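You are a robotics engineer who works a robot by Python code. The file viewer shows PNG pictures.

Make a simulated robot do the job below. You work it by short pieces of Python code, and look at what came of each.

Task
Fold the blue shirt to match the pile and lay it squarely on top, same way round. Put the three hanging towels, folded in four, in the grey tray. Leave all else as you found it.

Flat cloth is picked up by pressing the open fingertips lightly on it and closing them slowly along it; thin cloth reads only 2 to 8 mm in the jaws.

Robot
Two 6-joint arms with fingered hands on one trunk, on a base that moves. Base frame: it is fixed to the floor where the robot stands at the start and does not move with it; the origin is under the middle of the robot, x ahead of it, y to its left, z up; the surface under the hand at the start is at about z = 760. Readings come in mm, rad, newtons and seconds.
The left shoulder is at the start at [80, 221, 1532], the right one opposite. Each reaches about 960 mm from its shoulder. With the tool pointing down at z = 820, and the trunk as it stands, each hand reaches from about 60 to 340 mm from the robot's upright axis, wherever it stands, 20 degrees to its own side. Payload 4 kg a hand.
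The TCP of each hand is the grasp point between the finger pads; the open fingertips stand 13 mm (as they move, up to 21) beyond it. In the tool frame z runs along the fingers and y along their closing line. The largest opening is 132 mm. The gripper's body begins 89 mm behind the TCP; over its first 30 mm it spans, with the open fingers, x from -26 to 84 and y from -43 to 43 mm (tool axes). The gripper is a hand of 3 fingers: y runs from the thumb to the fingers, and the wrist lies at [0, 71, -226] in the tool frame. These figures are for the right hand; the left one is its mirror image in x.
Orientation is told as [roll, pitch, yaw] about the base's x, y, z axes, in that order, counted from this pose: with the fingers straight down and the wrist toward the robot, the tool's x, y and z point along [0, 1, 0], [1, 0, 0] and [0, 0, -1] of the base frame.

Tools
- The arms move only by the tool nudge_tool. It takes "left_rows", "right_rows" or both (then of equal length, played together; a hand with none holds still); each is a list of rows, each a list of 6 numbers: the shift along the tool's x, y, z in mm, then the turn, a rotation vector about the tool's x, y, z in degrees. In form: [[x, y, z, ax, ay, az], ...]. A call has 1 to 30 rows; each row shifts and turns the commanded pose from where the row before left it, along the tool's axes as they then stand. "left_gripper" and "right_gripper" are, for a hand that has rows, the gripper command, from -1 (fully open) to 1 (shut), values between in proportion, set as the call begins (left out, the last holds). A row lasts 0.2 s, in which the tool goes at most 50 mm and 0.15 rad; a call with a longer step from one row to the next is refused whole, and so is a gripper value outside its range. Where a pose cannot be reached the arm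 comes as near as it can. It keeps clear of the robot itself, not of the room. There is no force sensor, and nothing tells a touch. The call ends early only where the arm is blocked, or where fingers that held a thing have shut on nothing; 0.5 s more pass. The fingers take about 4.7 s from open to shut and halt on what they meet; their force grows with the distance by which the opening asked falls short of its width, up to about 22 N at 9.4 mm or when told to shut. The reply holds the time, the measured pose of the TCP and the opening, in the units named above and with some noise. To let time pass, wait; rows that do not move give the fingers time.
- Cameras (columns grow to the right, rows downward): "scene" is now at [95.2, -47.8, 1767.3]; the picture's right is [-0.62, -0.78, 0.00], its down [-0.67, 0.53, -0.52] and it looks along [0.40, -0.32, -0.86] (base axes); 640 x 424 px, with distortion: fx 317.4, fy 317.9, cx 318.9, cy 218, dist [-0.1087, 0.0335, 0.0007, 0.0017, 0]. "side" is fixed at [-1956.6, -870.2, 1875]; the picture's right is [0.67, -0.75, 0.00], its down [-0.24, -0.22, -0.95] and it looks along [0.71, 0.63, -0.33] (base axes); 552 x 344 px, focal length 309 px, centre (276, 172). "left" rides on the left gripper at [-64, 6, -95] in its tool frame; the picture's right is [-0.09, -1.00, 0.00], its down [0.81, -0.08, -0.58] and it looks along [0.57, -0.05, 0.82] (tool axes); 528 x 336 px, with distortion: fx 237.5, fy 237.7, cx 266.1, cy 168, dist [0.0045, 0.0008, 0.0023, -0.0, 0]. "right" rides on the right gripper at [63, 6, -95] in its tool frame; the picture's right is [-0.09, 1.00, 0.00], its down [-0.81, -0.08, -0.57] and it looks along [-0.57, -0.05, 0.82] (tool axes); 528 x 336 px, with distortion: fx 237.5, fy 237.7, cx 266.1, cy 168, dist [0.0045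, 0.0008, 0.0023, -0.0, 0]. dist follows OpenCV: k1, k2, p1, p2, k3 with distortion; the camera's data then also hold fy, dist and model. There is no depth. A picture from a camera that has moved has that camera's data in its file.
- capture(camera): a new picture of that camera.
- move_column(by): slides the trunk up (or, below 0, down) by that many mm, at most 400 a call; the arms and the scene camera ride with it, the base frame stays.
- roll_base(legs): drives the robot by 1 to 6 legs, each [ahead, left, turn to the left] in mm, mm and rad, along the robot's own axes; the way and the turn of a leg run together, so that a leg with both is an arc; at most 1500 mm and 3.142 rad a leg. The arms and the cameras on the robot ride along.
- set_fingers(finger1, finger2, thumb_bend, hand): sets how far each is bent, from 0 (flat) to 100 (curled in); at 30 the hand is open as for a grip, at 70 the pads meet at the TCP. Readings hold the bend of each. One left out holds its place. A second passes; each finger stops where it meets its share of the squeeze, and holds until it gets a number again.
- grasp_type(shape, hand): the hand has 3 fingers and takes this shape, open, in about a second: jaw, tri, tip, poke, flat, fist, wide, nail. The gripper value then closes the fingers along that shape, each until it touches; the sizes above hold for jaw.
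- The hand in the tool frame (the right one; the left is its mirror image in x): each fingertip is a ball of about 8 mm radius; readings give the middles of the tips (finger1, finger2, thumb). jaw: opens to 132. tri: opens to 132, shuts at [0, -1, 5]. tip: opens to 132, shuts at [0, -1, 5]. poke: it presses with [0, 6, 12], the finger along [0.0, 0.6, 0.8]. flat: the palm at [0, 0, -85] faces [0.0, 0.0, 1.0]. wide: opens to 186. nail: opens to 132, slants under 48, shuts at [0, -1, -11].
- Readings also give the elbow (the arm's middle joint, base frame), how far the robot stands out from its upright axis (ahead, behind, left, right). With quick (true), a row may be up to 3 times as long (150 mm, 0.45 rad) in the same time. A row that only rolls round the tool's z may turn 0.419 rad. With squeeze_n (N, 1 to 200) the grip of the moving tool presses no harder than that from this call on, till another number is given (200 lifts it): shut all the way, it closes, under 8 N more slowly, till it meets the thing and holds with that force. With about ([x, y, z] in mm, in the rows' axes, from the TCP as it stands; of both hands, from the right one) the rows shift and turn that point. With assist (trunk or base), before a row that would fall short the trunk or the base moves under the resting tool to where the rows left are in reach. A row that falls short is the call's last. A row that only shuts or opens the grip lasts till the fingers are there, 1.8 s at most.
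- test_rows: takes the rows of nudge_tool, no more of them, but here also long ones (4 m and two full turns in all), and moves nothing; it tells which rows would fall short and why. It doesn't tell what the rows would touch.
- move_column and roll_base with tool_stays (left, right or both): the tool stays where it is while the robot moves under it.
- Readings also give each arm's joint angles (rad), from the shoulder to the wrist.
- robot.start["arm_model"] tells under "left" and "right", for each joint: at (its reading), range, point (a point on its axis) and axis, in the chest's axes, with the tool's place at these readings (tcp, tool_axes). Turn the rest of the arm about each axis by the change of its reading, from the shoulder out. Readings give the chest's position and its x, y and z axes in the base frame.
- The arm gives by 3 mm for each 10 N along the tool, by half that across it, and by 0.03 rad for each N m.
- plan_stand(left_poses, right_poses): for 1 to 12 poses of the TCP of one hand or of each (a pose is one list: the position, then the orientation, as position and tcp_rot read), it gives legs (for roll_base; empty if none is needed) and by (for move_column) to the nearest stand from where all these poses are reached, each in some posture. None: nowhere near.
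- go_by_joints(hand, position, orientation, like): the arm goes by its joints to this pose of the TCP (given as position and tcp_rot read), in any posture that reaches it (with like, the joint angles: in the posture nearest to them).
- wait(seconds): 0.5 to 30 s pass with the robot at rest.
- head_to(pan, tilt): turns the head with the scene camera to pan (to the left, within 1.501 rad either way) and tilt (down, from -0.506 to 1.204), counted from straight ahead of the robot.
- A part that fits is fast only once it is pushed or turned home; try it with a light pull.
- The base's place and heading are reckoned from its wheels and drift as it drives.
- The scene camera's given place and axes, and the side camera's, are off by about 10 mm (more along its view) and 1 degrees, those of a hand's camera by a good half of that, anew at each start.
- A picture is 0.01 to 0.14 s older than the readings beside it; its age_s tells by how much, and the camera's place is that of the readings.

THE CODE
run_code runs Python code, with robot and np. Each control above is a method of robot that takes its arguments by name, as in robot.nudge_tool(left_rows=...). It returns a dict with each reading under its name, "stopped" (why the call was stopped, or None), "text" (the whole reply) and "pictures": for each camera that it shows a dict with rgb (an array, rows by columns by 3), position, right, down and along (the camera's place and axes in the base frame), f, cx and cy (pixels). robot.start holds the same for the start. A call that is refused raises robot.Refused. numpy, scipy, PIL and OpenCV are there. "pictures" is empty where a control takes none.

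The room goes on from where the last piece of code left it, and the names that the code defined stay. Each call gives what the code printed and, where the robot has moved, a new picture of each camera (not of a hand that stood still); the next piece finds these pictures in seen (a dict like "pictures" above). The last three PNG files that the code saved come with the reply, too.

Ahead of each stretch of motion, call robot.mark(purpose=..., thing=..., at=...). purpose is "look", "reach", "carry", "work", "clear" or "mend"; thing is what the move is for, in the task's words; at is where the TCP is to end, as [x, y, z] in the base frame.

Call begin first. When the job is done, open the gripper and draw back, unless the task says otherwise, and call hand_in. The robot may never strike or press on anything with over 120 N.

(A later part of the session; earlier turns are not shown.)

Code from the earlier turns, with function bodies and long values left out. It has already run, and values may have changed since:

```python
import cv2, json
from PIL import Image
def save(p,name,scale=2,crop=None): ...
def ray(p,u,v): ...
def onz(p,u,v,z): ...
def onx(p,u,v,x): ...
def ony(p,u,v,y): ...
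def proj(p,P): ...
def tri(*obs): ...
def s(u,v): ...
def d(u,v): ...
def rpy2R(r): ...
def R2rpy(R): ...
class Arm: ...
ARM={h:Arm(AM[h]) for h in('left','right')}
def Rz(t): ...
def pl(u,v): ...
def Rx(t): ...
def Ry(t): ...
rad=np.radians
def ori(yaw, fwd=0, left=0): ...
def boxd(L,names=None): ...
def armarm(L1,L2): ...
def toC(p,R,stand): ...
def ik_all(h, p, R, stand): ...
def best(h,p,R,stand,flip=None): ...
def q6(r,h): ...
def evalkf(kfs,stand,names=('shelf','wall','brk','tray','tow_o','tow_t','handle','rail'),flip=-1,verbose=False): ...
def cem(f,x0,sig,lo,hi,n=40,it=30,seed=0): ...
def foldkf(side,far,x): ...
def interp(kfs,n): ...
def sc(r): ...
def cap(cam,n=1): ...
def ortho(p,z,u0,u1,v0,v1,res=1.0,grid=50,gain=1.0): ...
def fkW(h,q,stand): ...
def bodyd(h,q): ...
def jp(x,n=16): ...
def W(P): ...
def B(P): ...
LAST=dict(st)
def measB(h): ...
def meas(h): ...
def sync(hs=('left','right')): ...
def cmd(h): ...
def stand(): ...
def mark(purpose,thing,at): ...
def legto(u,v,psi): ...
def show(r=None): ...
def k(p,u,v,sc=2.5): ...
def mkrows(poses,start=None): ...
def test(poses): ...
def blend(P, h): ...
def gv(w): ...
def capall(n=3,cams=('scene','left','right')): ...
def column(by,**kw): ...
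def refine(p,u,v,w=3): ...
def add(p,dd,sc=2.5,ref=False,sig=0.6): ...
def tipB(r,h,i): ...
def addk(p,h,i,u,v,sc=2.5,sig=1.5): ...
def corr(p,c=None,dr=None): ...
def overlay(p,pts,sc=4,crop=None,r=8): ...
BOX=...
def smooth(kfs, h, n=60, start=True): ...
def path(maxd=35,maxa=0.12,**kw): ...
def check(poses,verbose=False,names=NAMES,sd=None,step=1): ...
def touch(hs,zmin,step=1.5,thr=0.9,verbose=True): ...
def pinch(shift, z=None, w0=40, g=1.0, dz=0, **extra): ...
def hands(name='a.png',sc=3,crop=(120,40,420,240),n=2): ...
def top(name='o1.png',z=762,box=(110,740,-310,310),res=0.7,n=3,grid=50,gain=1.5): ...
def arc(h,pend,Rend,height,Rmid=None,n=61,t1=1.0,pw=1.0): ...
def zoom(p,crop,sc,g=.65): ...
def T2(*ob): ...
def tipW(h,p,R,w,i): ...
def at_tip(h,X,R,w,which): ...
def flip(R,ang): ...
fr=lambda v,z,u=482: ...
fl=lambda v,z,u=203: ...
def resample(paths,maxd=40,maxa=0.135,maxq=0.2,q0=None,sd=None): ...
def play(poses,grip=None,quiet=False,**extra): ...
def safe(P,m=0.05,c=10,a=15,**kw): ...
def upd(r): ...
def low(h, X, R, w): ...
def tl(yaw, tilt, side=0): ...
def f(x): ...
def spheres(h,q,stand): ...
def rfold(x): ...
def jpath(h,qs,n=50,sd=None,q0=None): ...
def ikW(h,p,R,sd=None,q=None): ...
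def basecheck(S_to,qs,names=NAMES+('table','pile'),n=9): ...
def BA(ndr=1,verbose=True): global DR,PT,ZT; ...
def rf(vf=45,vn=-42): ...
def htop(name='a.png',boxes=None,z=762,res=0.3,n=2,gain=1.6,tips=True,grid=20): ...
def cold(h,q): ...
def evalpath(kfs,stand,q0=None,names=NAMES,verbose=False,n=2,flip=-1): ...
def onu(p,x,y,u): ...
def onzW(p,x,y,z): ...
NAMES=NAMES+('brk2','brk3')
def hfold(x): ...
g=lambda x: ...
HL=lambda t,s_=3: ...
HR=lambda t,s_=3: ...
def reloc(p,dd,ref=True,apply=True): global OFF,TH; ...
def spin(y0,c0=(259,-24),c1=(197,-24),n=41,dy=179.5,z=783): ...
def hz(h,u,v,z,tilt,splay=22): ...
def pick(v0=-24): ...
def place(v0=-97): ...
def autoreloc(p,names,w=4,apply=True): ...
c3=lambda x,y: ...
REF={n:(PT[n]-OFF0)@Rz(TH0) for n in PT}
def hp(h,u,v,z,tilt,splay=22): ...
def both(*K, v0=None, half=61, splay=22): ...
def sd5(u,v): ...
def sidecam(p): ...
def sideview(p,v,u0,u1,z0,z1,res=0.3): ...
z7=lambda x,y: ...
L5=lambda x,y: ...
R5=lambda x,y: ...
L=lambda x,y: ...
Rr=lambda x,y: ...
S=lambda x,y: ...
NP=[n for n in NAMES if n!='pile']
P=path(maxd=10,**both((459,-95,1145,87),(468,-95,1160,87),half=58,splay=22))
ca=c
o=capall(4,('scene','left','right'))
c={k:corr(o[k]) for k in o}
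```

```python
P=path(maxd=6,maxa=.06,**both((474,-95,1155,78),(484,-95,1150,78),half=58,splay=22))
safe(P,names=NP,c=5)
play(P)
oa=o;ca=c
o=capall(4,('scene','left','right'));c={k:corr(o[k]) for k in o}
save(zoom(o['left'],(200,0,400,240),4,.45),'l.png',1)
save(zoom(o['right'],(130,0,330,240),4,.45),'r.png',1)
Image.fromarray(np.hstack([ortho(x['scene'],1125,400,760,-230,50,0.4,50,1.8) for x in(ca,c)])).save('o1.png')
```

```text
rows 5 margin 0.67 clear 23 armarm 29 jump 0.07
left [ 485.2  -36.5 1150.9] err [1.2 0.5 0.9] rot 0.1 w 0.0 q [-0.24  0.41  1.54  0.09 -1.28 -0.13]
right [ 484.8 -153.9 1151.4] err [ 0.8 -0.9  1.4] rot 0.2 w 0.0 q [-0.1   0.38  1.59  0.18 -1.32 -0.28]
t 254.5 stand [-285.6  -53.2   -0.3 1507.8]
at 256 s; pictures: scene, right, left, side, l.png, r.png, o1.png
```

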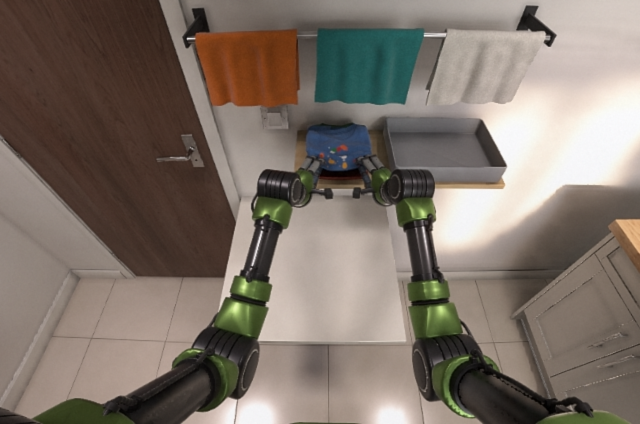

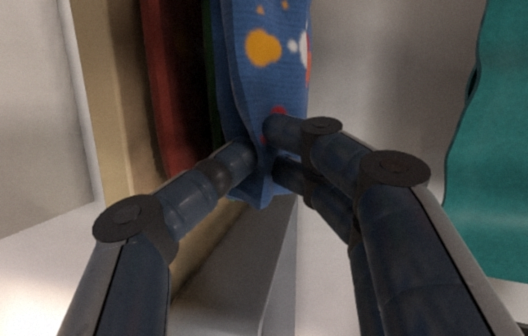

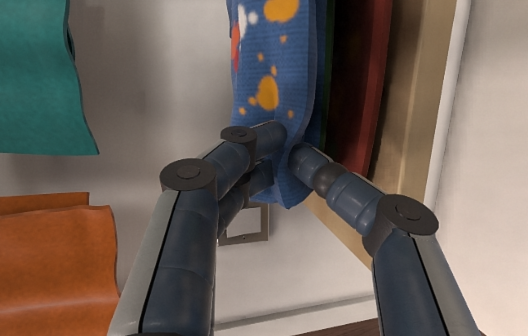

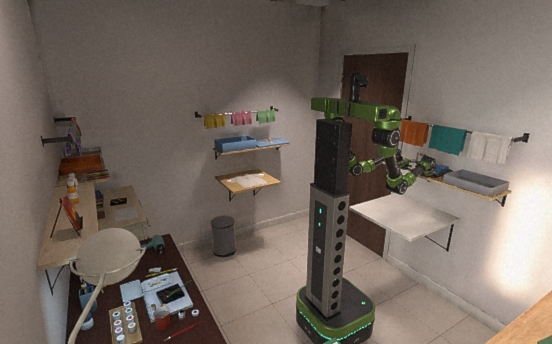

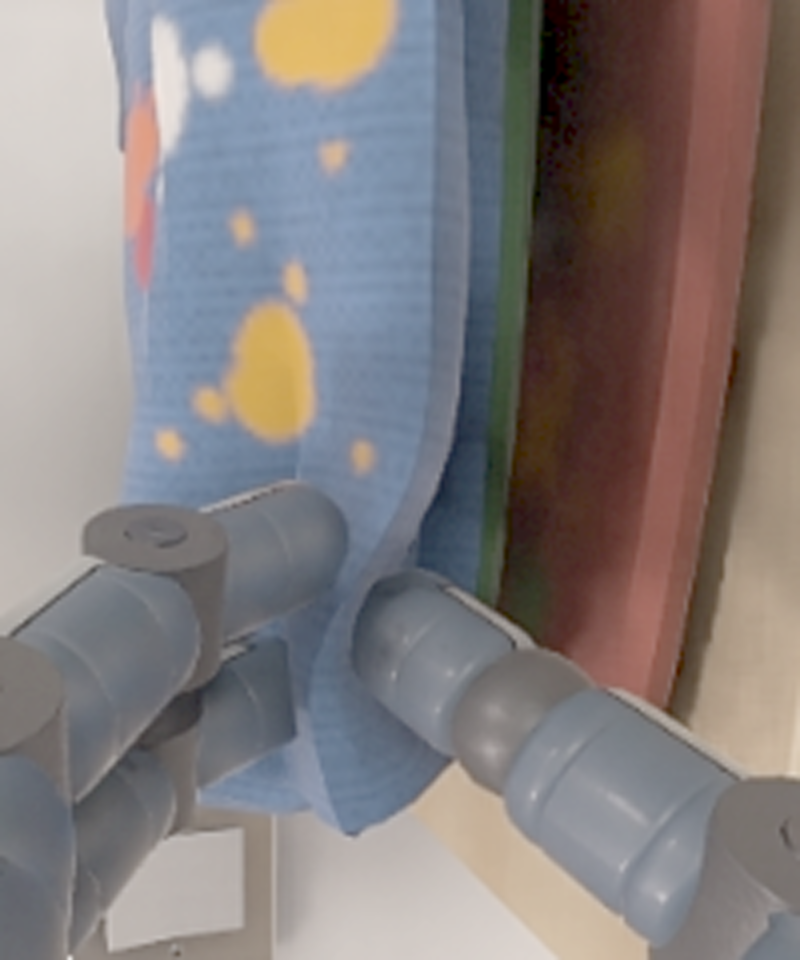

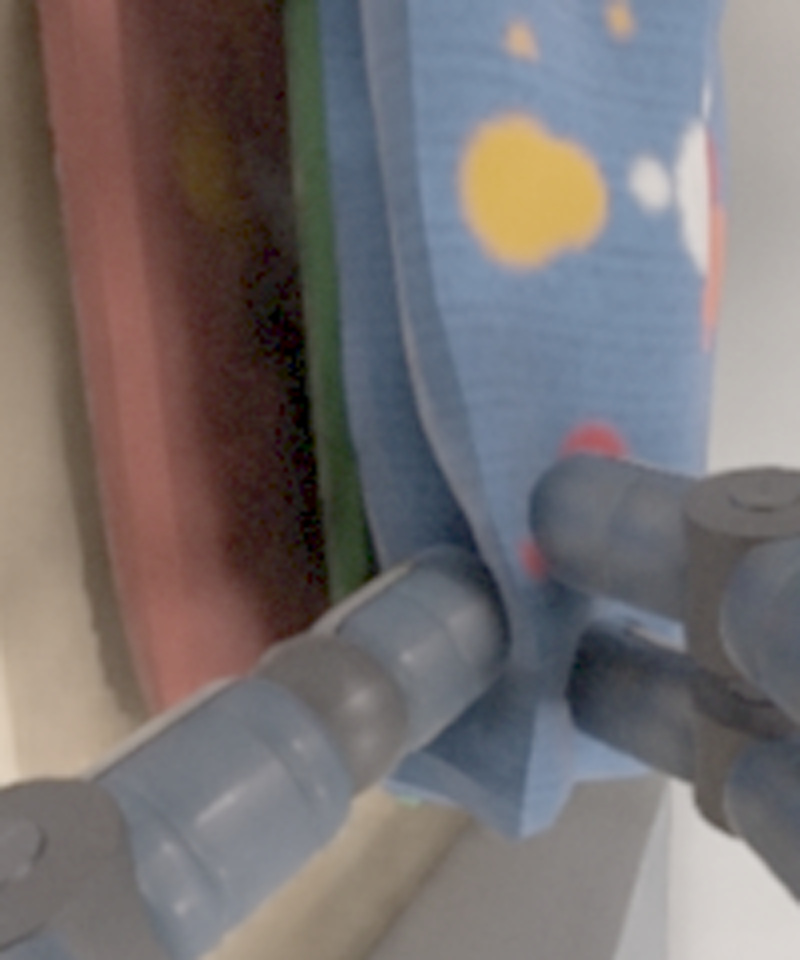

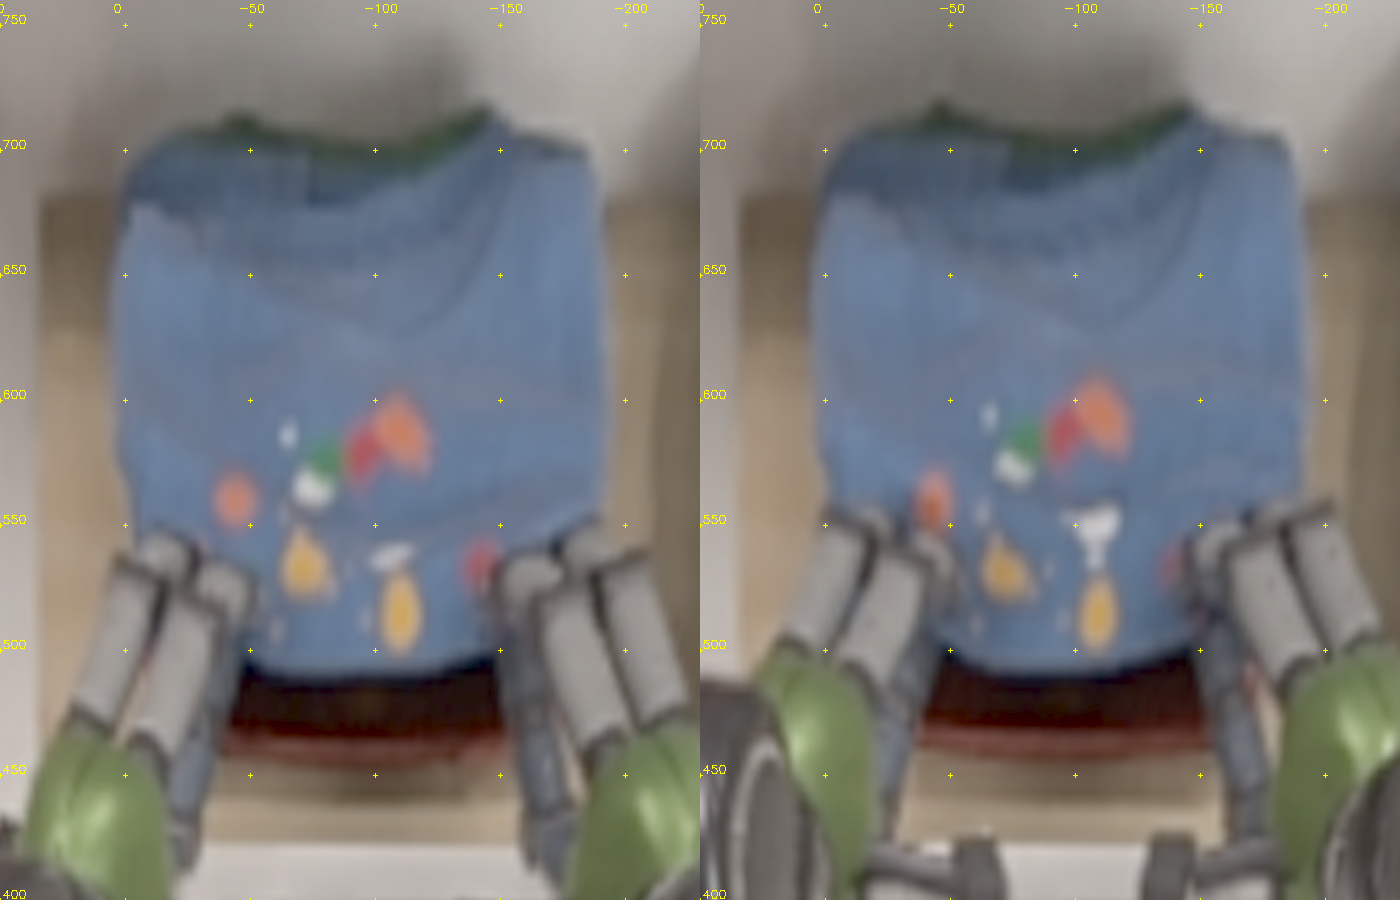

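```python
K=both((450,-95,1139,85),half=58,splay=22)
K['left']+= [((440,30,1150),tl(-40,85)),((470,95,1160),tl(-62,85))]
K['right']+=[((430,-215,1175),tl(40,80)),((455,-280,1200),tl(62,75))]
P=path(maxd=30,**K)
check(P,verbose=True,names=NP,step=2)
```

```text
l [ 458  -37 1140] [-0.3  0.3  1.6  0.1 -1.2 -0.1] m0.84 shelf 33 | r [ 459 -153 1139] [-0.1  0.3  1.6  0.2 -1.2 -0.3] m0.81 shelf 31 | aa 30
l [ 443   -8 1144] [-0.1  0.3  1.6  0.3 -1.2 -0.4] m0.82 shelf 44 | r [ 436 -180 1155] [ 0.   0.3  1.7  0.4 -1.3 -0.6] m0.66 shelf 57 | aa 129
l [ 441   40 1152] [ 0.1  0.3  1.6  0.5 -1.3 -0.8] m0.67 shelf 50 | r [ 431 -225 1179] [ 0.2  0.4  1.6  0.5 -1.6 -0.8] m0.43 tray 61 | aa 262
l [ 457   77 1157] [ 0.2  0.5  1.3  0.7 -1.5 -1.1] m0.54 shelf 66 | r [ 444 -262 1194] [ 0.3  0.6  1.4  0.6 -1.7 -1.1] m0.28 tray 47 | aa 332
l [ 470   95 1160] [ 0.2  0.6  1.2  0.7 -1.5 -1.2] m0.50 shelf 80 | r [ 455 -280 1200] [ 0.3  0.7  1.2  0.6 -1.8 -1.2] m0.25 tray 38 | aa 332
rows 8 margin 0.25 clear 31 armarm 30 jump 0.34
at 256 s; pictures: none, as the robot has not moved
```

```python
P=path(maxd=6,maxa=.06,**both((481,-95,1141,85),half=58,splay=22))
play(P,quiet=True)
mark('clear','blue shirt',(470,95,1160))
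P={h:[(cmd(h)[0]+np.array([0,0,3])*min(1,(i+1)/4),cmd(h)[1]) for i in range(5)] for h in('left','right')}
play(P,grip={'left':gv(26),'right':gv(26)},quiet=True)
P=path(maxd=12,**both((450,-95,1140,85),half=58,splay=22))
K={'left':[((440,30,1150),tl(-40,85)),((470,95,1160),tl(-62,85))],'right':[((430,-215,1175),tl(40,80)),((455,-280,1200),tl(62,75))]}
play(P,quiet=True)
P=path(maxd=35,**K);safe(P,names=NP)
play(P)
o=capall(4,('scene','left','right'));c={k:corr(o[k]) for k in o}
save(zoom(o['left'],(100,0,430,220),4,.55),'l.png',1)
save(zoom(o['right'],(100,0,430,220),4,.55),'r.png',1)
save(zoom(o['scene'],(285,110,395,200),9,.55),'s.png',1)
```

```text
rows 7 margin 0.25 clear 38 armarm 92 jump 0.18
left [ 470.7   95.8 1161. ] err [0.7 0.8 1. ] rot 0.2 w 26.0 q [ 0.22  0.6   1.18  0.75 -1.52 -1.23]
right [ 454.4 -280.1 1201.4] err [-0.6 -0.1  1.4] rot 0.2 w 27.1 q [ 0.3   0.68  1.27  0.62 -1.78 -1.21]
t 263.9 stand [-284.8  -53.1   -0.3 1507.8]
at 264 s; pictures: scene, right, left, side, l.png, r.png, s.png
```

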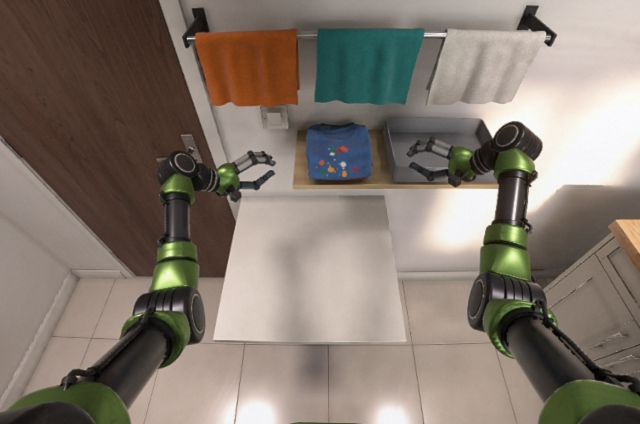

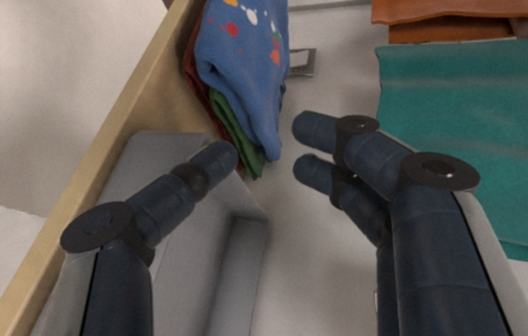

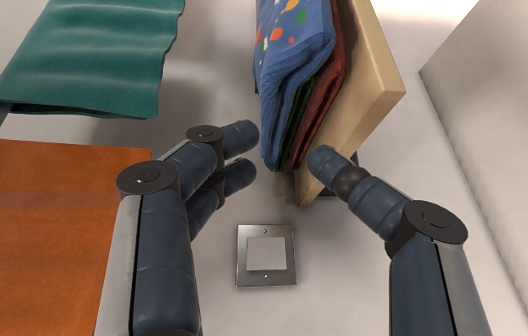

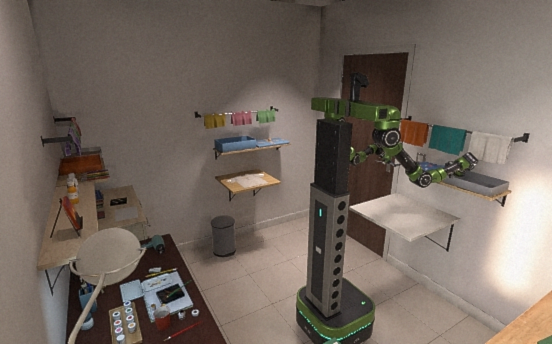

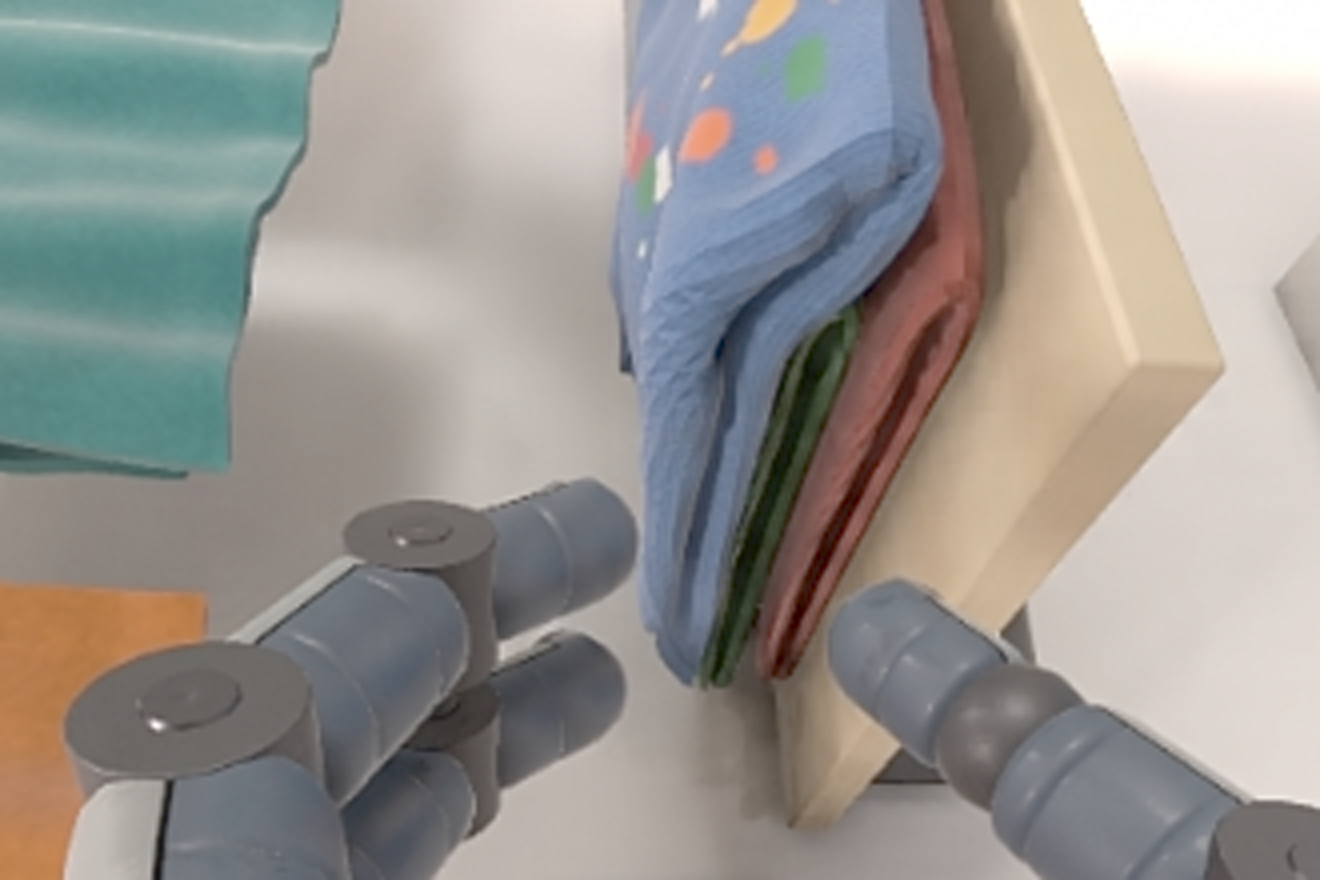

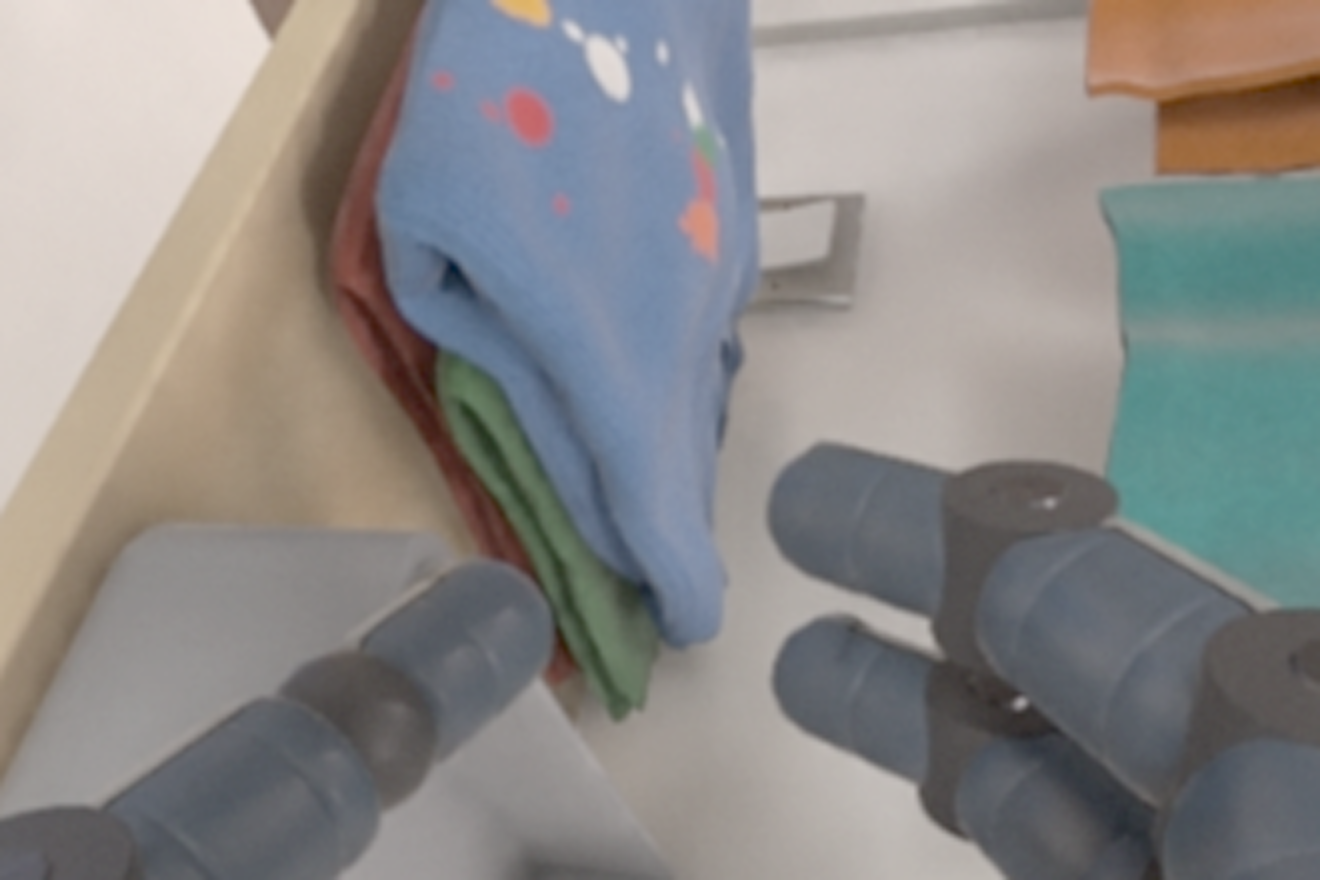

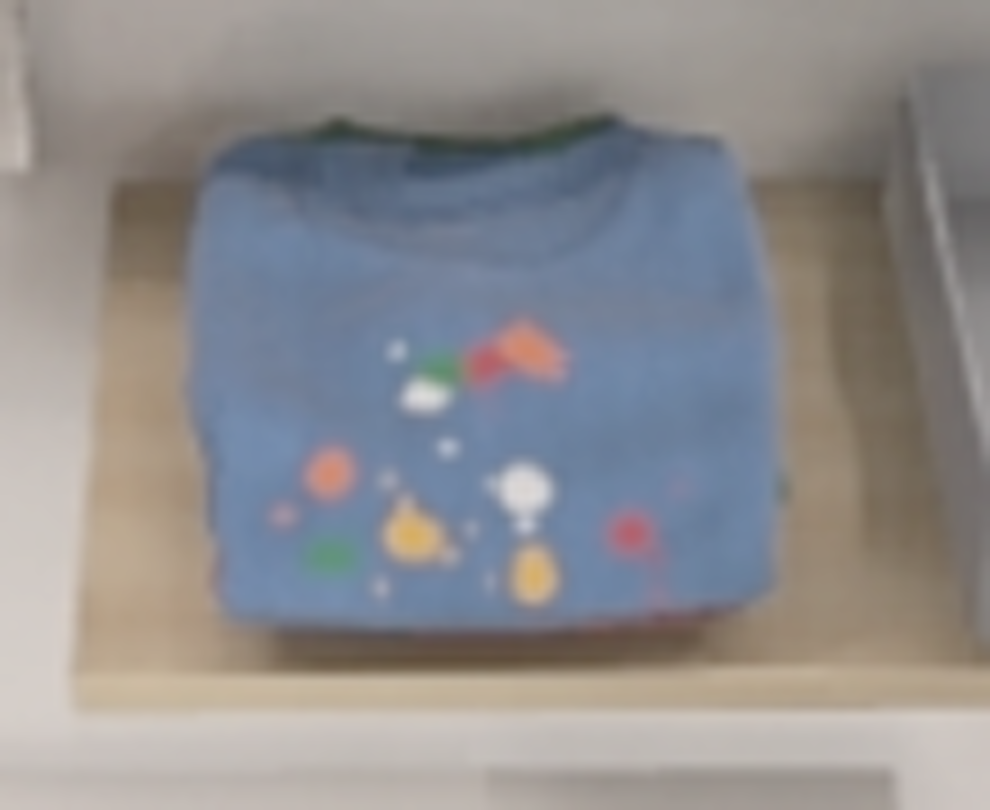

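```python
def vplane(p,v,u0,u1,z0,z1,res=0.3,grid=20,g=.55):
    us=np.arange(u0,u1,res);zs=np.arange(z1,z0,-res);U,Z=np.meshgrid(us,zs)
    Pw=np.stack([U.ravel(),np.full(U.size,v),Z.ravel()],1)
    o0=B((0,0,0));M=np.array([B(e)-o0 for e in np.eye(3)]);px=proj(p,Pw@M+o0).reshape(*U.shape,2).astype(np.float32)
    im=cv2.remap((255*(p['rgb']/255.)**g).astype(np.uint8),px[...,0],px[...,1],cv2.INTER_CUBIC)
    for u in range(int(np.ceil(u0/grid)*grid),int(u1),grid):
        cv2.putText(im,str(u),(int((u-u0)/res)-12,12),0,.4,(255,255,0),1)
        for z in range(int(np.ceil(z0/grid)*grid),int(z1),grid):
            cv2.drawMarker(im,(int((u-u0)/res),int((z1-z)/res)),(255,255,0),0,5)
    for z in range(int(np.ceil(z0/grid)*grid),int(z1),grid): cv2.putText(im,str(z),(0,int((z1-z)/res)+4),0,.4,(255,255,0),1)
    return im
Image.fromarray(np.vstack([vplane(c['left'],-9,440,740,1075,1185,.22),vplane(c['right'],-186,440,740,1075,1185,.22)])).save('o1.png')
L=lambda x,y:(c['left'],100+(x+.5)/4-.5,(y+.5)/4-.5)
Rr=lambda x,y:(c['right'],100+(x+.5)/4-.5,(y+.5)/4-.5)
S=lambda x,y:(c['scene'],285+(x+.5)/9-.5,110+(y+.5)/9-.5)
print('blue far R',T2(Rr(700,642),S(725,145)))
print('blue far L top',T2(L(650,628),S(205,175)),'hem',T2(L(690,682),S(235,145)))
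print('blue front L',T2(L(893,140),S(228,612)),'R',T2(Rr(385,215),S(770,595)))
print('green front R',T2(Rr(445,385),S(785,488)))
print('spot',T2(L(705,135),S(331,473)),T2(Rr(529,116),S(631,533)))
```

```text
blue far R (array([ 654.3, -177.7, 1157.4]), [1.2, 1.2])
blue far L top (array([ 642.7,   -3. , 1154.1]), [2.8, 2.8]) hem (array([ 693.5,   -9.7, 1131.9]), [0.6, 0.6])
blue front L (array([ 468. ,  -11.8, 1122.7]), [0.7, 0.7]) R (array([ 473.3, -179.5, 1121.5]), [0.3, 0.3])
green front R (array([ 515.5, -187.8, 1122.6]), [3.9, 3.9])
spot (array([ 493.1,  -44.5, 1154. ]), [1.3, 1.3]) (array([ 483.1, -136. , 1138.4]), [0.6, 0.6])
at 264 s; pictures: o1.png
```

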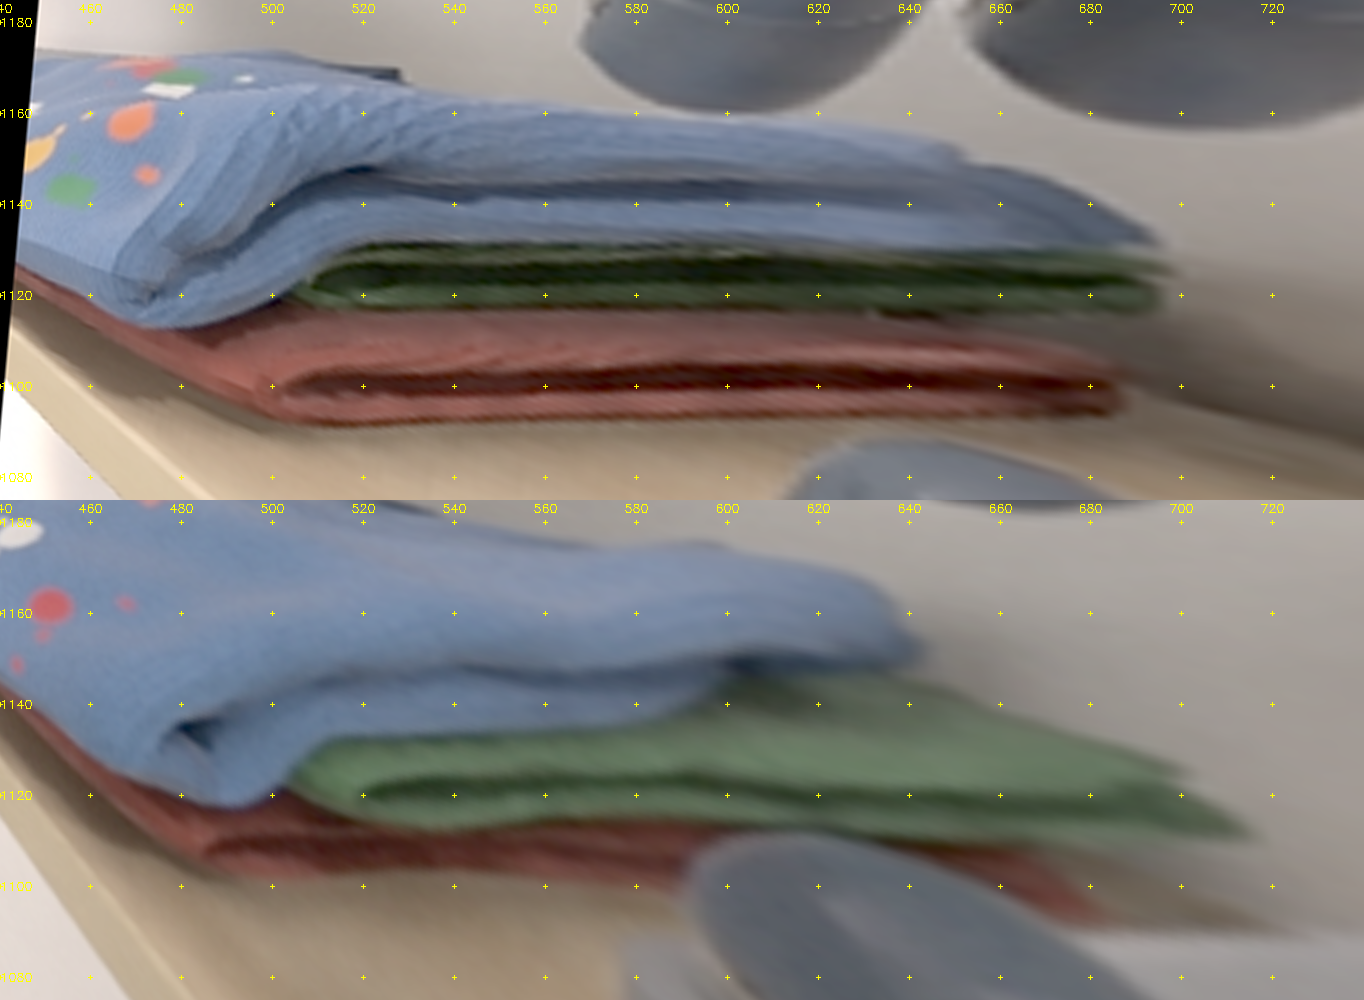

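```python
print(REF)
save(zoom(o['scene'],(175,0,570,125),4,.7),'s.png',1)
save(zoom(o['left'],(0,0,264,336),3,.7),'l.png',1)
save(zoom(o['right'],(264,0,528,336),3,.7),'r.png',1)
```

```text
{'armpitL': array([438.53, 166.03, 762.26]), 'armpitR': array([ 437.76, -168.42,  762.34]), 'hemL': array([176.64, 166.5 , 762.2 ]), 'hemL2': array([169.39,  60.64, 762.26]), 'hemR': array([ 176.78, -166.63,  762.36]), 'hemR2': array([ 177.92, -187.59,  762.55]), 'neckL': array([624.41,  54.33, 762.25]), 'neckL2': array([610.24,  68.4 , 762.26]), 'neckR': array([622.81, -55.7 , 762.28]), 'neckR2': array([617.61, -37.53, 762.23]), 'orBL': array([ 590.55,  247.45, 1281.5 ]), 'orBR': array([ 588.77,   19.89, 1278.46]), 'orBRb': array([ 617.7 ,   13.58, 1303.82]), 'orTR': array([ 601.17,    8.36, 1465.57]), 'orange': array([ 520.28,  -48.52, 1128.67]), 'red': array([ 500.12, -139.96, 1128.06]), 'shBL': array([ 725.58,   37.41, 1092.84]), 'shFL': array([ 470.95,   36.91, 1090.13]), 'slL1': array([422.35, 203.14, 762.39]), 'slL2': array([512.36, 259.95, 762.38]), 'slR1': array([ 423.27, -206.08,  762.27]), 'slR12': array([ 431.71, -207.73,  762.27]), 'slR2': array([ 513.73, -260.27,  762.29]), 'slR22': array([ 526.63, -255.28,  762.28]), 'tabBL': array([724.92, 299.79, 760.3 ]), 'tabBR': array([ 727.04, -301.03,  760.34]), 'tabFL': array([130.99, 298.3 , 760.27]), 'tabFR': array([ 131.21, -298.71,  760.05]), 'tealBL': array([ 593.16,  -31.86, 1281.38]), 'tealBR': array([ 590.55, -266.2 , 1276.74]), 'tealTL': array([ 599.11,  -43.15, 1466.26]), 'trayBL': array([ 705.43, -248.18, 1153.09]), 'trayBR': array([ 699.03, -556.1 , 1158.76]), 'trayFL': array([ 491.59, -252.11, 1139.52]), 'trayFR': array([ 485.99, -565.81, 1146.04]), 'white': array([ 513.13, -106.25, 1124.95]), 'white2': array([ 546.9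 ,  -76.38, 1128.41])}
at 264 s; pictures: s.png, l.png, r.png
```

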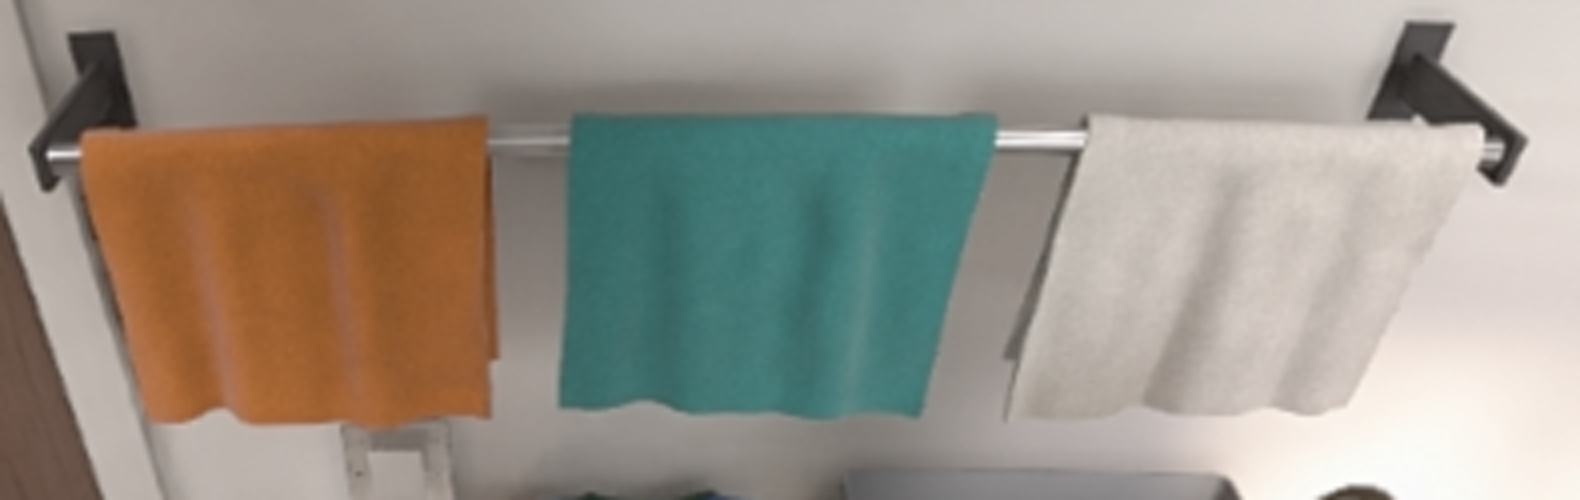

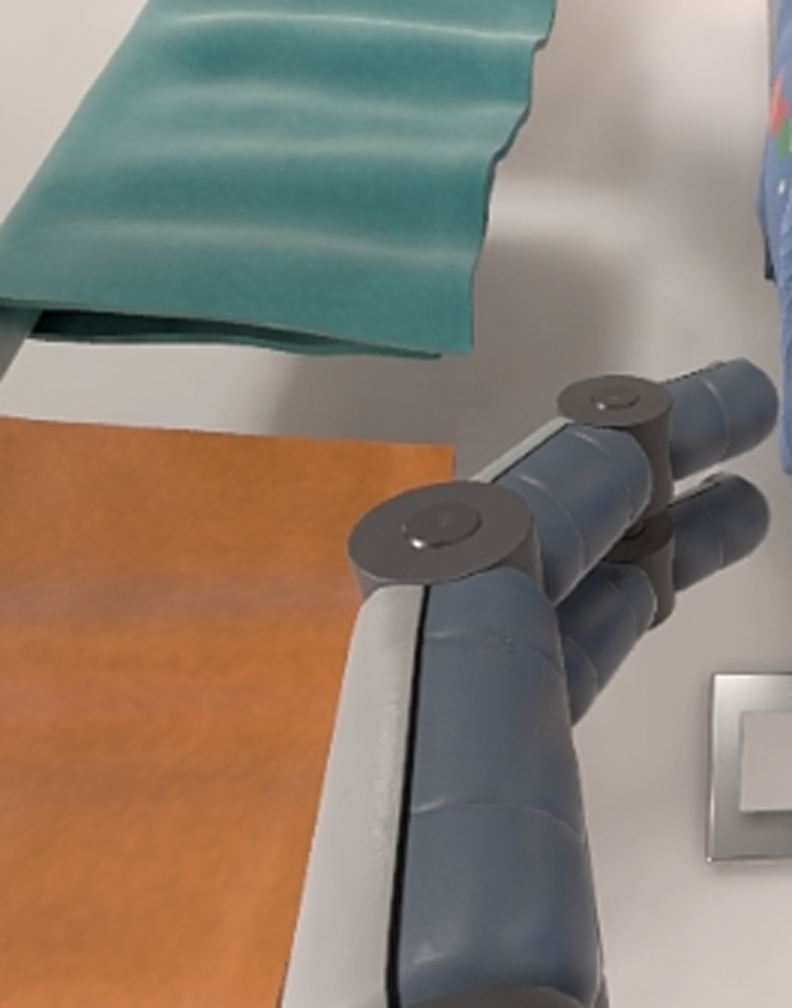

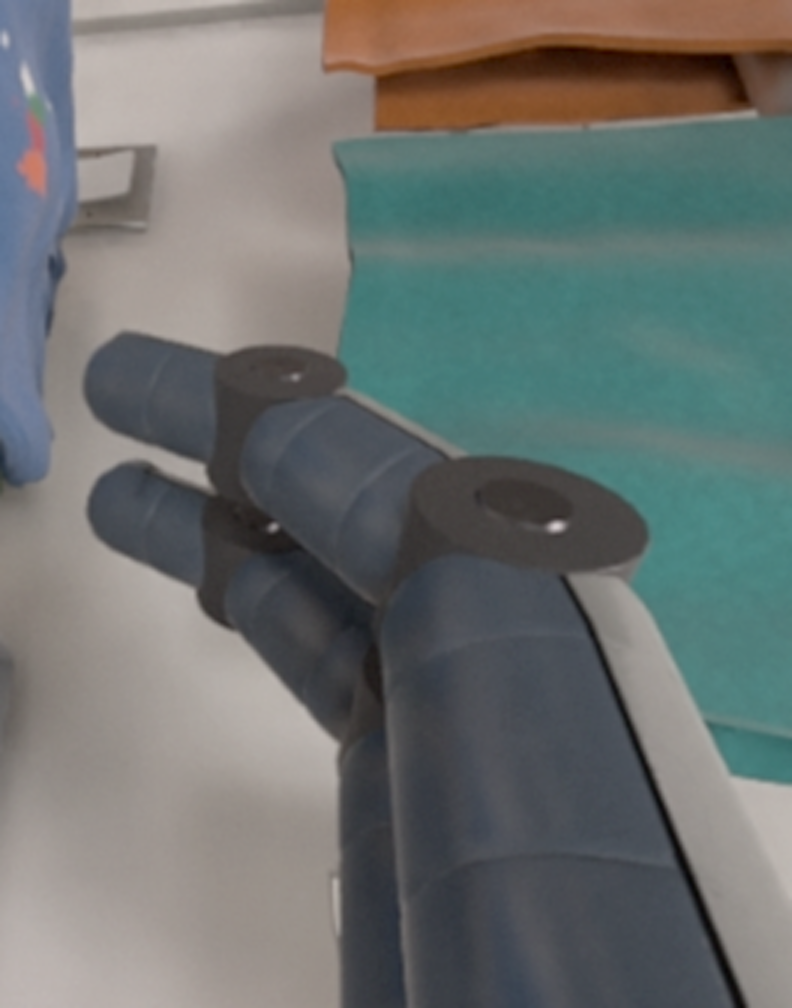

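```python
L=lambda x,y:(c['left'],(x+.5)/3-.5,(y+.5)/3-.5)
Rr=lambda x,y:(c['right'],264+(x+.5)/3-.5,(y+.5)/3-.5)
S=lambda x,y:(c['scene'],175+(x+.5)/4-.5,(y+.5)/4-.5)
print('teal BL front',T2(L(472,352),Rr(335,142),S(559,408)))
print('teal BL back',[onu(*L(438,358),u).round(0) for u in(600,610,620,630)])
print('orange BR front',T2(L(454,446),Rr(324,68),S(491,417)))
print('orange BR back',T2(Rr(376,128),S(498,359)))
print('rail at teal',T2(L(22,318),S(570,141)))
print('rail at orange',T2(Rr(775,80),S(489,142)))
for nm,(x,y) in dict(railL=(60,158),r1=(530,141),r2=(1040,140),railR=(1490,151),oTL=(83,140),oTR=(487,135),tTL=(571,135),tTR=(996,135),wTL=(1087,135),wTR=(1483,140),ttop=(780,114)).items():
    print(nm,[onu(*S(x,y),u).round(0) for u in(595,605,615)])
for nm,(x,y) in dict(oBL=(152,420),tBR=(920,416),wBL=(1005,421),wBR=(1345,411)).items():
    print(nm,[onu(*S(x,y),u).round(0) for u in(590,)])
print('wBL back',onu(*S(1003,357),618).round(0))
print(ARM['left'].__dict__.keys()); print([j['range'] for j in robot.start['arm_model']['left']['joints']] if 'joints' in robot.start['arm_model']['left'] else robot.start['arm_model']['left'])
```

```text
teal BL front (array([ 593.2,  -26.9, 1280.1]), [1.2, 0.9, 0.8])
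teal BL back [array([ 600.,  -29., 1294.]), array([ 610.,  -36., 1299.]), array([ 620.,  -44., 1303.]), array([ 630.,  -52., 1308.])]
orange BR front (array([ 588.5,   18.6, 1276.3]), [0.4, 1.3, 1.5])
orange BR back (array([ 616.4,   13.3, 1304.4]), [0.0, 0.0])
rail at teal (array([ 603. ,  -40. , 1448.2]), [2.6, 2.6])
rail at orange (array([ 600.2,    8.6, 1451.3]), [0.1, 0.1])
railL [array([ 595.,  259., 1455.]), array([ 605.,  263., 1451.]), array([ 615.,  267., 1447.])]
r1 [array([ 595.,  -15., 1453.]), array([ 605.,  -15., 1449.]), array([ 615.,  -14., 1446.])]
r2 [array([ 595., -306., 1453.]), array([ 605., -310., 1449.]), array([ 615., -313., 1446.])]
railR [array([ 595., -574., 1454.]), array([ 605., -580., 1450.]), array([ 615., -587., 1446.])]
oTL [array([ 595.,  242., 1464.]), array([ 605.,  246., 1461.]), array([ 615.,  250., 1457.])]
oTR [array([ 595.,    9., 1457.]), array([ 605.,   10., 1453.]), array([ 615.,   11., 1450.])]
tTL [array([ 595.,  -39., 1456.]), array([ 605.,  -38., 1452.]), array([ 615.,  -38., 1448.])]
tTR [array([ 595., -280., 1456.]), array([ 605., -283., 1452.]), array([ 615., -286., 1448.])]
wTL [array([ 595., -333., 1457.]), array([ 605., -336., 1453.]), array([ 615., -340., 1449.])]
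wTR [array([ 595., -566., 1460.]), array([ 605., -573., 1456.]), array([ 615., -580., 1452.])]
ttop [array([ 595., -156., 1466.]), array([ 605., -157., 1463.]), array([ 615., -159., 1459.])]
oBL [array([ 590.,  248., 1283.])]
tBR [array([ 590., -268., 1276.])]
wBL [array([ 590., -326., 1272.])]
wBR [array([ 590., -558., 1284.])]
wBL back [ 618. -324. 1303.]
dict_keys(['at', 'rng', 'p', 'a', 'tcp', 'R', 'K', 'K2'])
{'at': [-0.0014, 0.63984, 0.0, 1.04475, -0.00227, -1.88007, 0.00384], 'range': [[-1.8675, 1.8675], [-1.15192, 2.16421], [0.0, 0.0], [0.03491, 2.56563], [-2.86234, 2.86234], [-2.00713, 2.00713], [-3.00197, 3.00197]], 'point': [[74.7, 221.4, 103.9], [75.1, 221.3, 0.3], [142.5, 221.2, -89.7], [330.3, 220.9, -277.0], [443.4, 220.7, -302.0], [674.4, 220.4, -274.8], [661.0, 220.6, -343.5]], 'axis': [[-0.0032, 0.0003, 1.0], [-0.0014, -1.0, 0.0003], [0.0, 0.0, 0.0], [-0.0014, -1.0, 0.0003], [-0.9932, 0.0014, -0.1167], [-0.0011, -1.0, -0.0019], [0.1911, -0.002, 0.9816]], 'slides': [False, False, False, False, False, False, False], 'tcp': [721.8, 221.1, -506.4], 'tool_axes': [[-0.0026, 1.0, 0.0026], [0.8747, 0.001, 0.4846], [0.4846, 0.0035, -0.8747]]}
at 264 s; pictures: none, as the robot has not moved
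```

```python
BOX['rail']=([596,-620,1444],[608,290,1457]);BOX['tray']=([484,-566,1090],[706,-248,1152]);BOX['shelf']=([468,-575,1070],[730,40,1092]);BOX['pile']=([466,-192,1090],[705,2,1168])
BOX['rbL']=([592,268,1425],[725,280,1475]);BOX['rbR']=([592,-600,1425],[725,-588,1475])
NB=['shelf','wall','tray','pile','brk','brk2','brk3','handle','table','rbL','rbR']
def KF(u,v,z,t,yw=0,half=88,splay=8):
    d=both((u,v,z,t,yw),half=half,splay=splay);return {h:d[h][0] for h in d}
for t in(50,60,70):
  for su in(-286,-200,-120):
    print('tilt',t,'su',su,[(cz,'%.2f'%evalpath([KF(598,-161,1453,t),KF(480,-161,1480,t+15)],(su,-53,0,cz),names=NB,n=1)[0]) for cz in(1508,1600,1700,1800,1900)])
print(evalpath([KF(598,-161,1453,55)],(-286,-53,0,1750),names=NB,n=1,verbose=True))
print(robot.start.keys())
print(robot.start['chest position'])
```

```text
tilt 50 su -286 [(1508, '-9.00'), (1600, '-0.13'), (1700, '-0.02'), (1800, '-9.00'), (1900, '-9.00')]
tilt 50 su -200 [(1508, '-0.49'), (1600, '-0.32'), (1700, '-0.08'), (1800, '0.17'), (1900, '0.41')]
tilt 50 su -120 [(1508, '-0.69'), (1600, '-0.49'), (1700, '-0.22'), (1800, '0.01'), (1900, '0.26')]
tilt 60 su -286 [(1508, '-0.11'), (1600, '0.05'), (1700, '0.27'), (1800, '0.26'), (1900, '-9.00')]
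tilt 60 su -200 [(1508, '-0.32'), (1600, '-0.12'), (1700, '0.11'), (1800, '0.33'), (1900, '0.58')]
tilt 60 su -120 [(1508, '-0.52'), (1600, '-0.27'), (1700, '-0.05'), (1800, '0.19'), (1900, '0.46')]
tilt 70 su -286 [(1508, '0.08'), (1600, '0.27'), (1700, '0.48'), (1800, '0.47'), (1900, '-9.00')]
tilt 70 su -200 [(1508, '-0.11'), (1600, '0.08'), (1700, '0.29'), (1800, '0.52'), (1900, '0.76')]
tilt 70 su -120 [(1508, '-0.30'), (1600, '-0.09'), (1700, '0.15'), (1800, '0.34'), (1900, '0.57')]
l [ 598  -73 1453] [-0.3  1.1  0.6 -0.  -1.4  0.2] m0.22 wall 115 | r [ 598 -249 1453] [-0.   1.   0.9  0.  -1.6 -0.1] m0.37 wall 115 | aa 28
(np.float64(0.2235264275808972), np.float64(114.76078179485557), np.float64(28.04012299230311), 0)
dict_keys(['stopped', 'text', 'time', 'left_position', 'left_tcp_rot', 'left_gripper_width', 'left_shape', 'left_bend', 'left_fingertips', 'left_joint angles', 'left_elbow', 'right_position', 'right_tcp_rot', 'right_gripper_width', 'right_shape', 'right_bend', 'right_fingertips', 'right_joint angles', 'right_elbow', 'trunk travel left (down, up)', 'robot x, y, heading', 'stands out', 'chest position', 'chest axes', 'head pan, tilt', 'pictures', 'arm_model'])
[4.9, -0.5, 1532.2]
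at 264 s; pictures: none, as the robot has not moved
```

```python
print(LAST['trunk travel left (down, up)'],LAST['stands out'])
# vertical pinch formation scan
def KP(u,v,z,yw,flip,half=70,tw=0,lean=0,t=0):
    out={}
    for h,sg in(('left',1),('right',-1)):
        p=np.array([u,v,z])+Rz(rad(yw))@np.array([0,sg*half,0])
        f=flip[h]
        R=Rz(rad(yw))@Ry(rad(-t))@Rx(rad(-sg*lean))@tl(f+tw,0)
        out[h]=(p,R)
    return out
print(KP(300,0,780,0,dict(left=0,right=0),lean=10,t=20))
for cz in(1350,1450,1550):
  for su in(-286,-200,-120):
    row=[]
    for yw in(0,-45,45,-90,90):
        r=evalpath([KP(290,-53,775,yw,dict(left=0,right=0),lean=12)],(su,-53,0,cz),names=['shelf'],n=1)
        r2=evalpath([KP(290,-53,775,yw,dict(left=180,right=180),half=60)],(su,-53,0,cz),names=['shelf'],n=1)
        row.append('%d: %.2f/%.0f  %.2f/%.0f'%(yw,r[0],r[2],r2[0],r2[2]))
    print(cz,su,' | '.join(row))
```

```text
[-760.0, 80.0] [780.0, 290.0, 410.0, 460.0]
{'left': (array([300.,  70., 780.]), array([[ 0.06,  0.94,  0.34],
       [ 0.98,  0.  , -0.17],
       [-0.16,  0.34, -0.93]])), 'right': (array([300., -70., 780.]), array([[-0.06,  0.94,  0.34],
       [ 0.98,  0.  ,  0.17],
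       [ 0.16,  0.34, -0.93]]))}
1350 -286 0: -0.13/14  0.27/-11 | -45: -9.00/-999  0.48/4 | 45: -9.00/-999  0.48/4 | -90: -9.00/-999  0.03/-59 | 90: -9.00/-999  0.03/-60
1350 -200 0: -0.28/14  0.34/-10 | -45: -0.19/14  0.39/6 | 45: -0.19/14  0.39/6 | -90: 0.13/10  -0.10/-61 | 90: 0.13/10  -0.10/-61
1350 -120 0: -0.33/14  0.45/-8 | -45: -0.35/14  0.31/6 | 45: -0.35/14  0.31/6 | -90: -0.08/4  -0.20/-51 | 90: -0.08/4  -0.20/-51
1450 -286 0: -9.00/-999  0.38/-9 | -45: -9.00/-999  0.56/11 | 45: -9.00/-999  0.56/10 | -90: -9.00/-999  -9.00/-999 | 90: -9.00/-999  -9.00/-999
1450 -200 0: 0.03/14  0.46/-8 | -45: -9.00/-999  0.52/9 | 45: -9.00/-999  0.53/9 | -90: -9.00/-999  0.16/-45 | 90: -9.00/-999  0.16/-45
1450 -120 0: -0.05/14  0.59/-5 | -45: -0.01/14  0.42/6 | 45: -0.01/14  0.42/6 | -90: 0.25/14  0.05/-43 | 90: 0.25/14  0.05/-43
1550 -286 0: -9.00/-999  0.11/2 | -45: -9.00/-999  -9.00/-999 | 45: -9.00/-999  -9.00/-999 | -90: -9.00/-999  -9.00/-999 | 90: -9.00/-999  -9.00/-999
1550 -200 0: -9.00/-999  0.65/-2 | -45: -9.00/-999  0.41/8 | 45: -9.00/-999  0.41/8 | -90: -9.00/-999  -9.00/-999 | 90: -9.00/-999  -9.00/-999
1550 -120 0: 0.31/14  0.75/1 | -45: -9.00/-999  0.63/5 | 45: -9.00/-999  0.64/5 | -90: -9.00/-999  0.37/-29 | 90: -9.00/-999  0.37/-30
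at 264 s; pictures: none, as the robot has not moved
```

```python
def TF(u,v,z,t,yw=0,half=80,lean=0,tw=0):
    # thumb on top / far side; t: pointing toward +u (of formation); lean: wrists outward; tw: twist about tool z (mirror)
    out={}
    for h,sg in(('left',1),('right',-1)):
        p=np.array([u,v,z],float)+Rz(rad(yw))@np.array([0,sg*half,0])
        out[h]=(p,Rz(rad(yw))@Ry(rad(-t))@Rx(rad(-sg*lean))@tl(180+sg*tw,0))
    return out
def TP(*K): return {h:[k[h] for k in K] for h in('left','right')}
for cz in(1450,1508,1588):
  for su in(-286,-200,-120):
    print(cz,su,['%.2f/%.0f'%(lambda r:(r[0],r[2]))(evalpath([TF(598,-161,1453,52,lean=l,tw=tw),TF(400,-161,1500,52,lean=l,tw=tw)],(su,-53,0,cz),names=NB,n=1)) for l,tw in((0,0),(8,0),(-8,0),(0,10),(0,-10))])
evalpath([TF(598,-161,1453,52),TF(400,-161,1500,52)],(-286,-53,0,1508),names=NB,n=1,verbose=True)
```

```text
1450 -286 ['-0.13/26', '-0.21/89', '-0.19/-36', '0.02/2', '-0.16/51']
1450 -200 ['-0.15/26', '-0.11/89', '-0.26/-36', '-0.03/2', '-0.23/51']
1450 -120 ['-0.20/26', '-0.12/89', '-0.20/-36', '-0.12/2', '-0.32/51']
1508 -286 ['-0.12/26', '-0.20/89', '-0.16/-36', '0.05/2', '-0.11/51']
1508 -200 ['-0.14/26', '-0.12/89', '-0.22/-36', '0.00/2', '-0.17/51']
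1508 -120 ['-0.17/26', '-0.12/89', '-0.30/-36', '-0.11/2', '-0.24/51']
1588 -286 ['-0.10/27', '-0.18/89', '-0.11/-35', '0.10/3', '-0.03/51']
1588 -200 ['-0.11/27', '-0.20/89', '-0.14/-35', '0.06/3', '-0.06/51']
1588 -120 ['-0.16/26', '-0.16/89', '-0.18/-36', '-0.15/2', '-0.16/51']
l [ 598  -81 1453] [-0.4  1.1  1.2 -0.6 -0.7 -2.7] m0.35 wall 118 | r [ 598 -241 1453] [-0.1  0.9  1.4 -0.1 -0.8 -3.1] m-0.08 wall 118 | aa 28
l [ 400  -81 1500] [-0.6  0.8  1.9 -0.6 -1.2 -2.9] m0.08 wall 316 | r [ 400 -241 1500] [-0.1  0.7  2.2 -0.1 -1.3 -3.1] m-0.12 wall 316 | aa 26
at 264 s; pictures: none, as the robot has not moved
```

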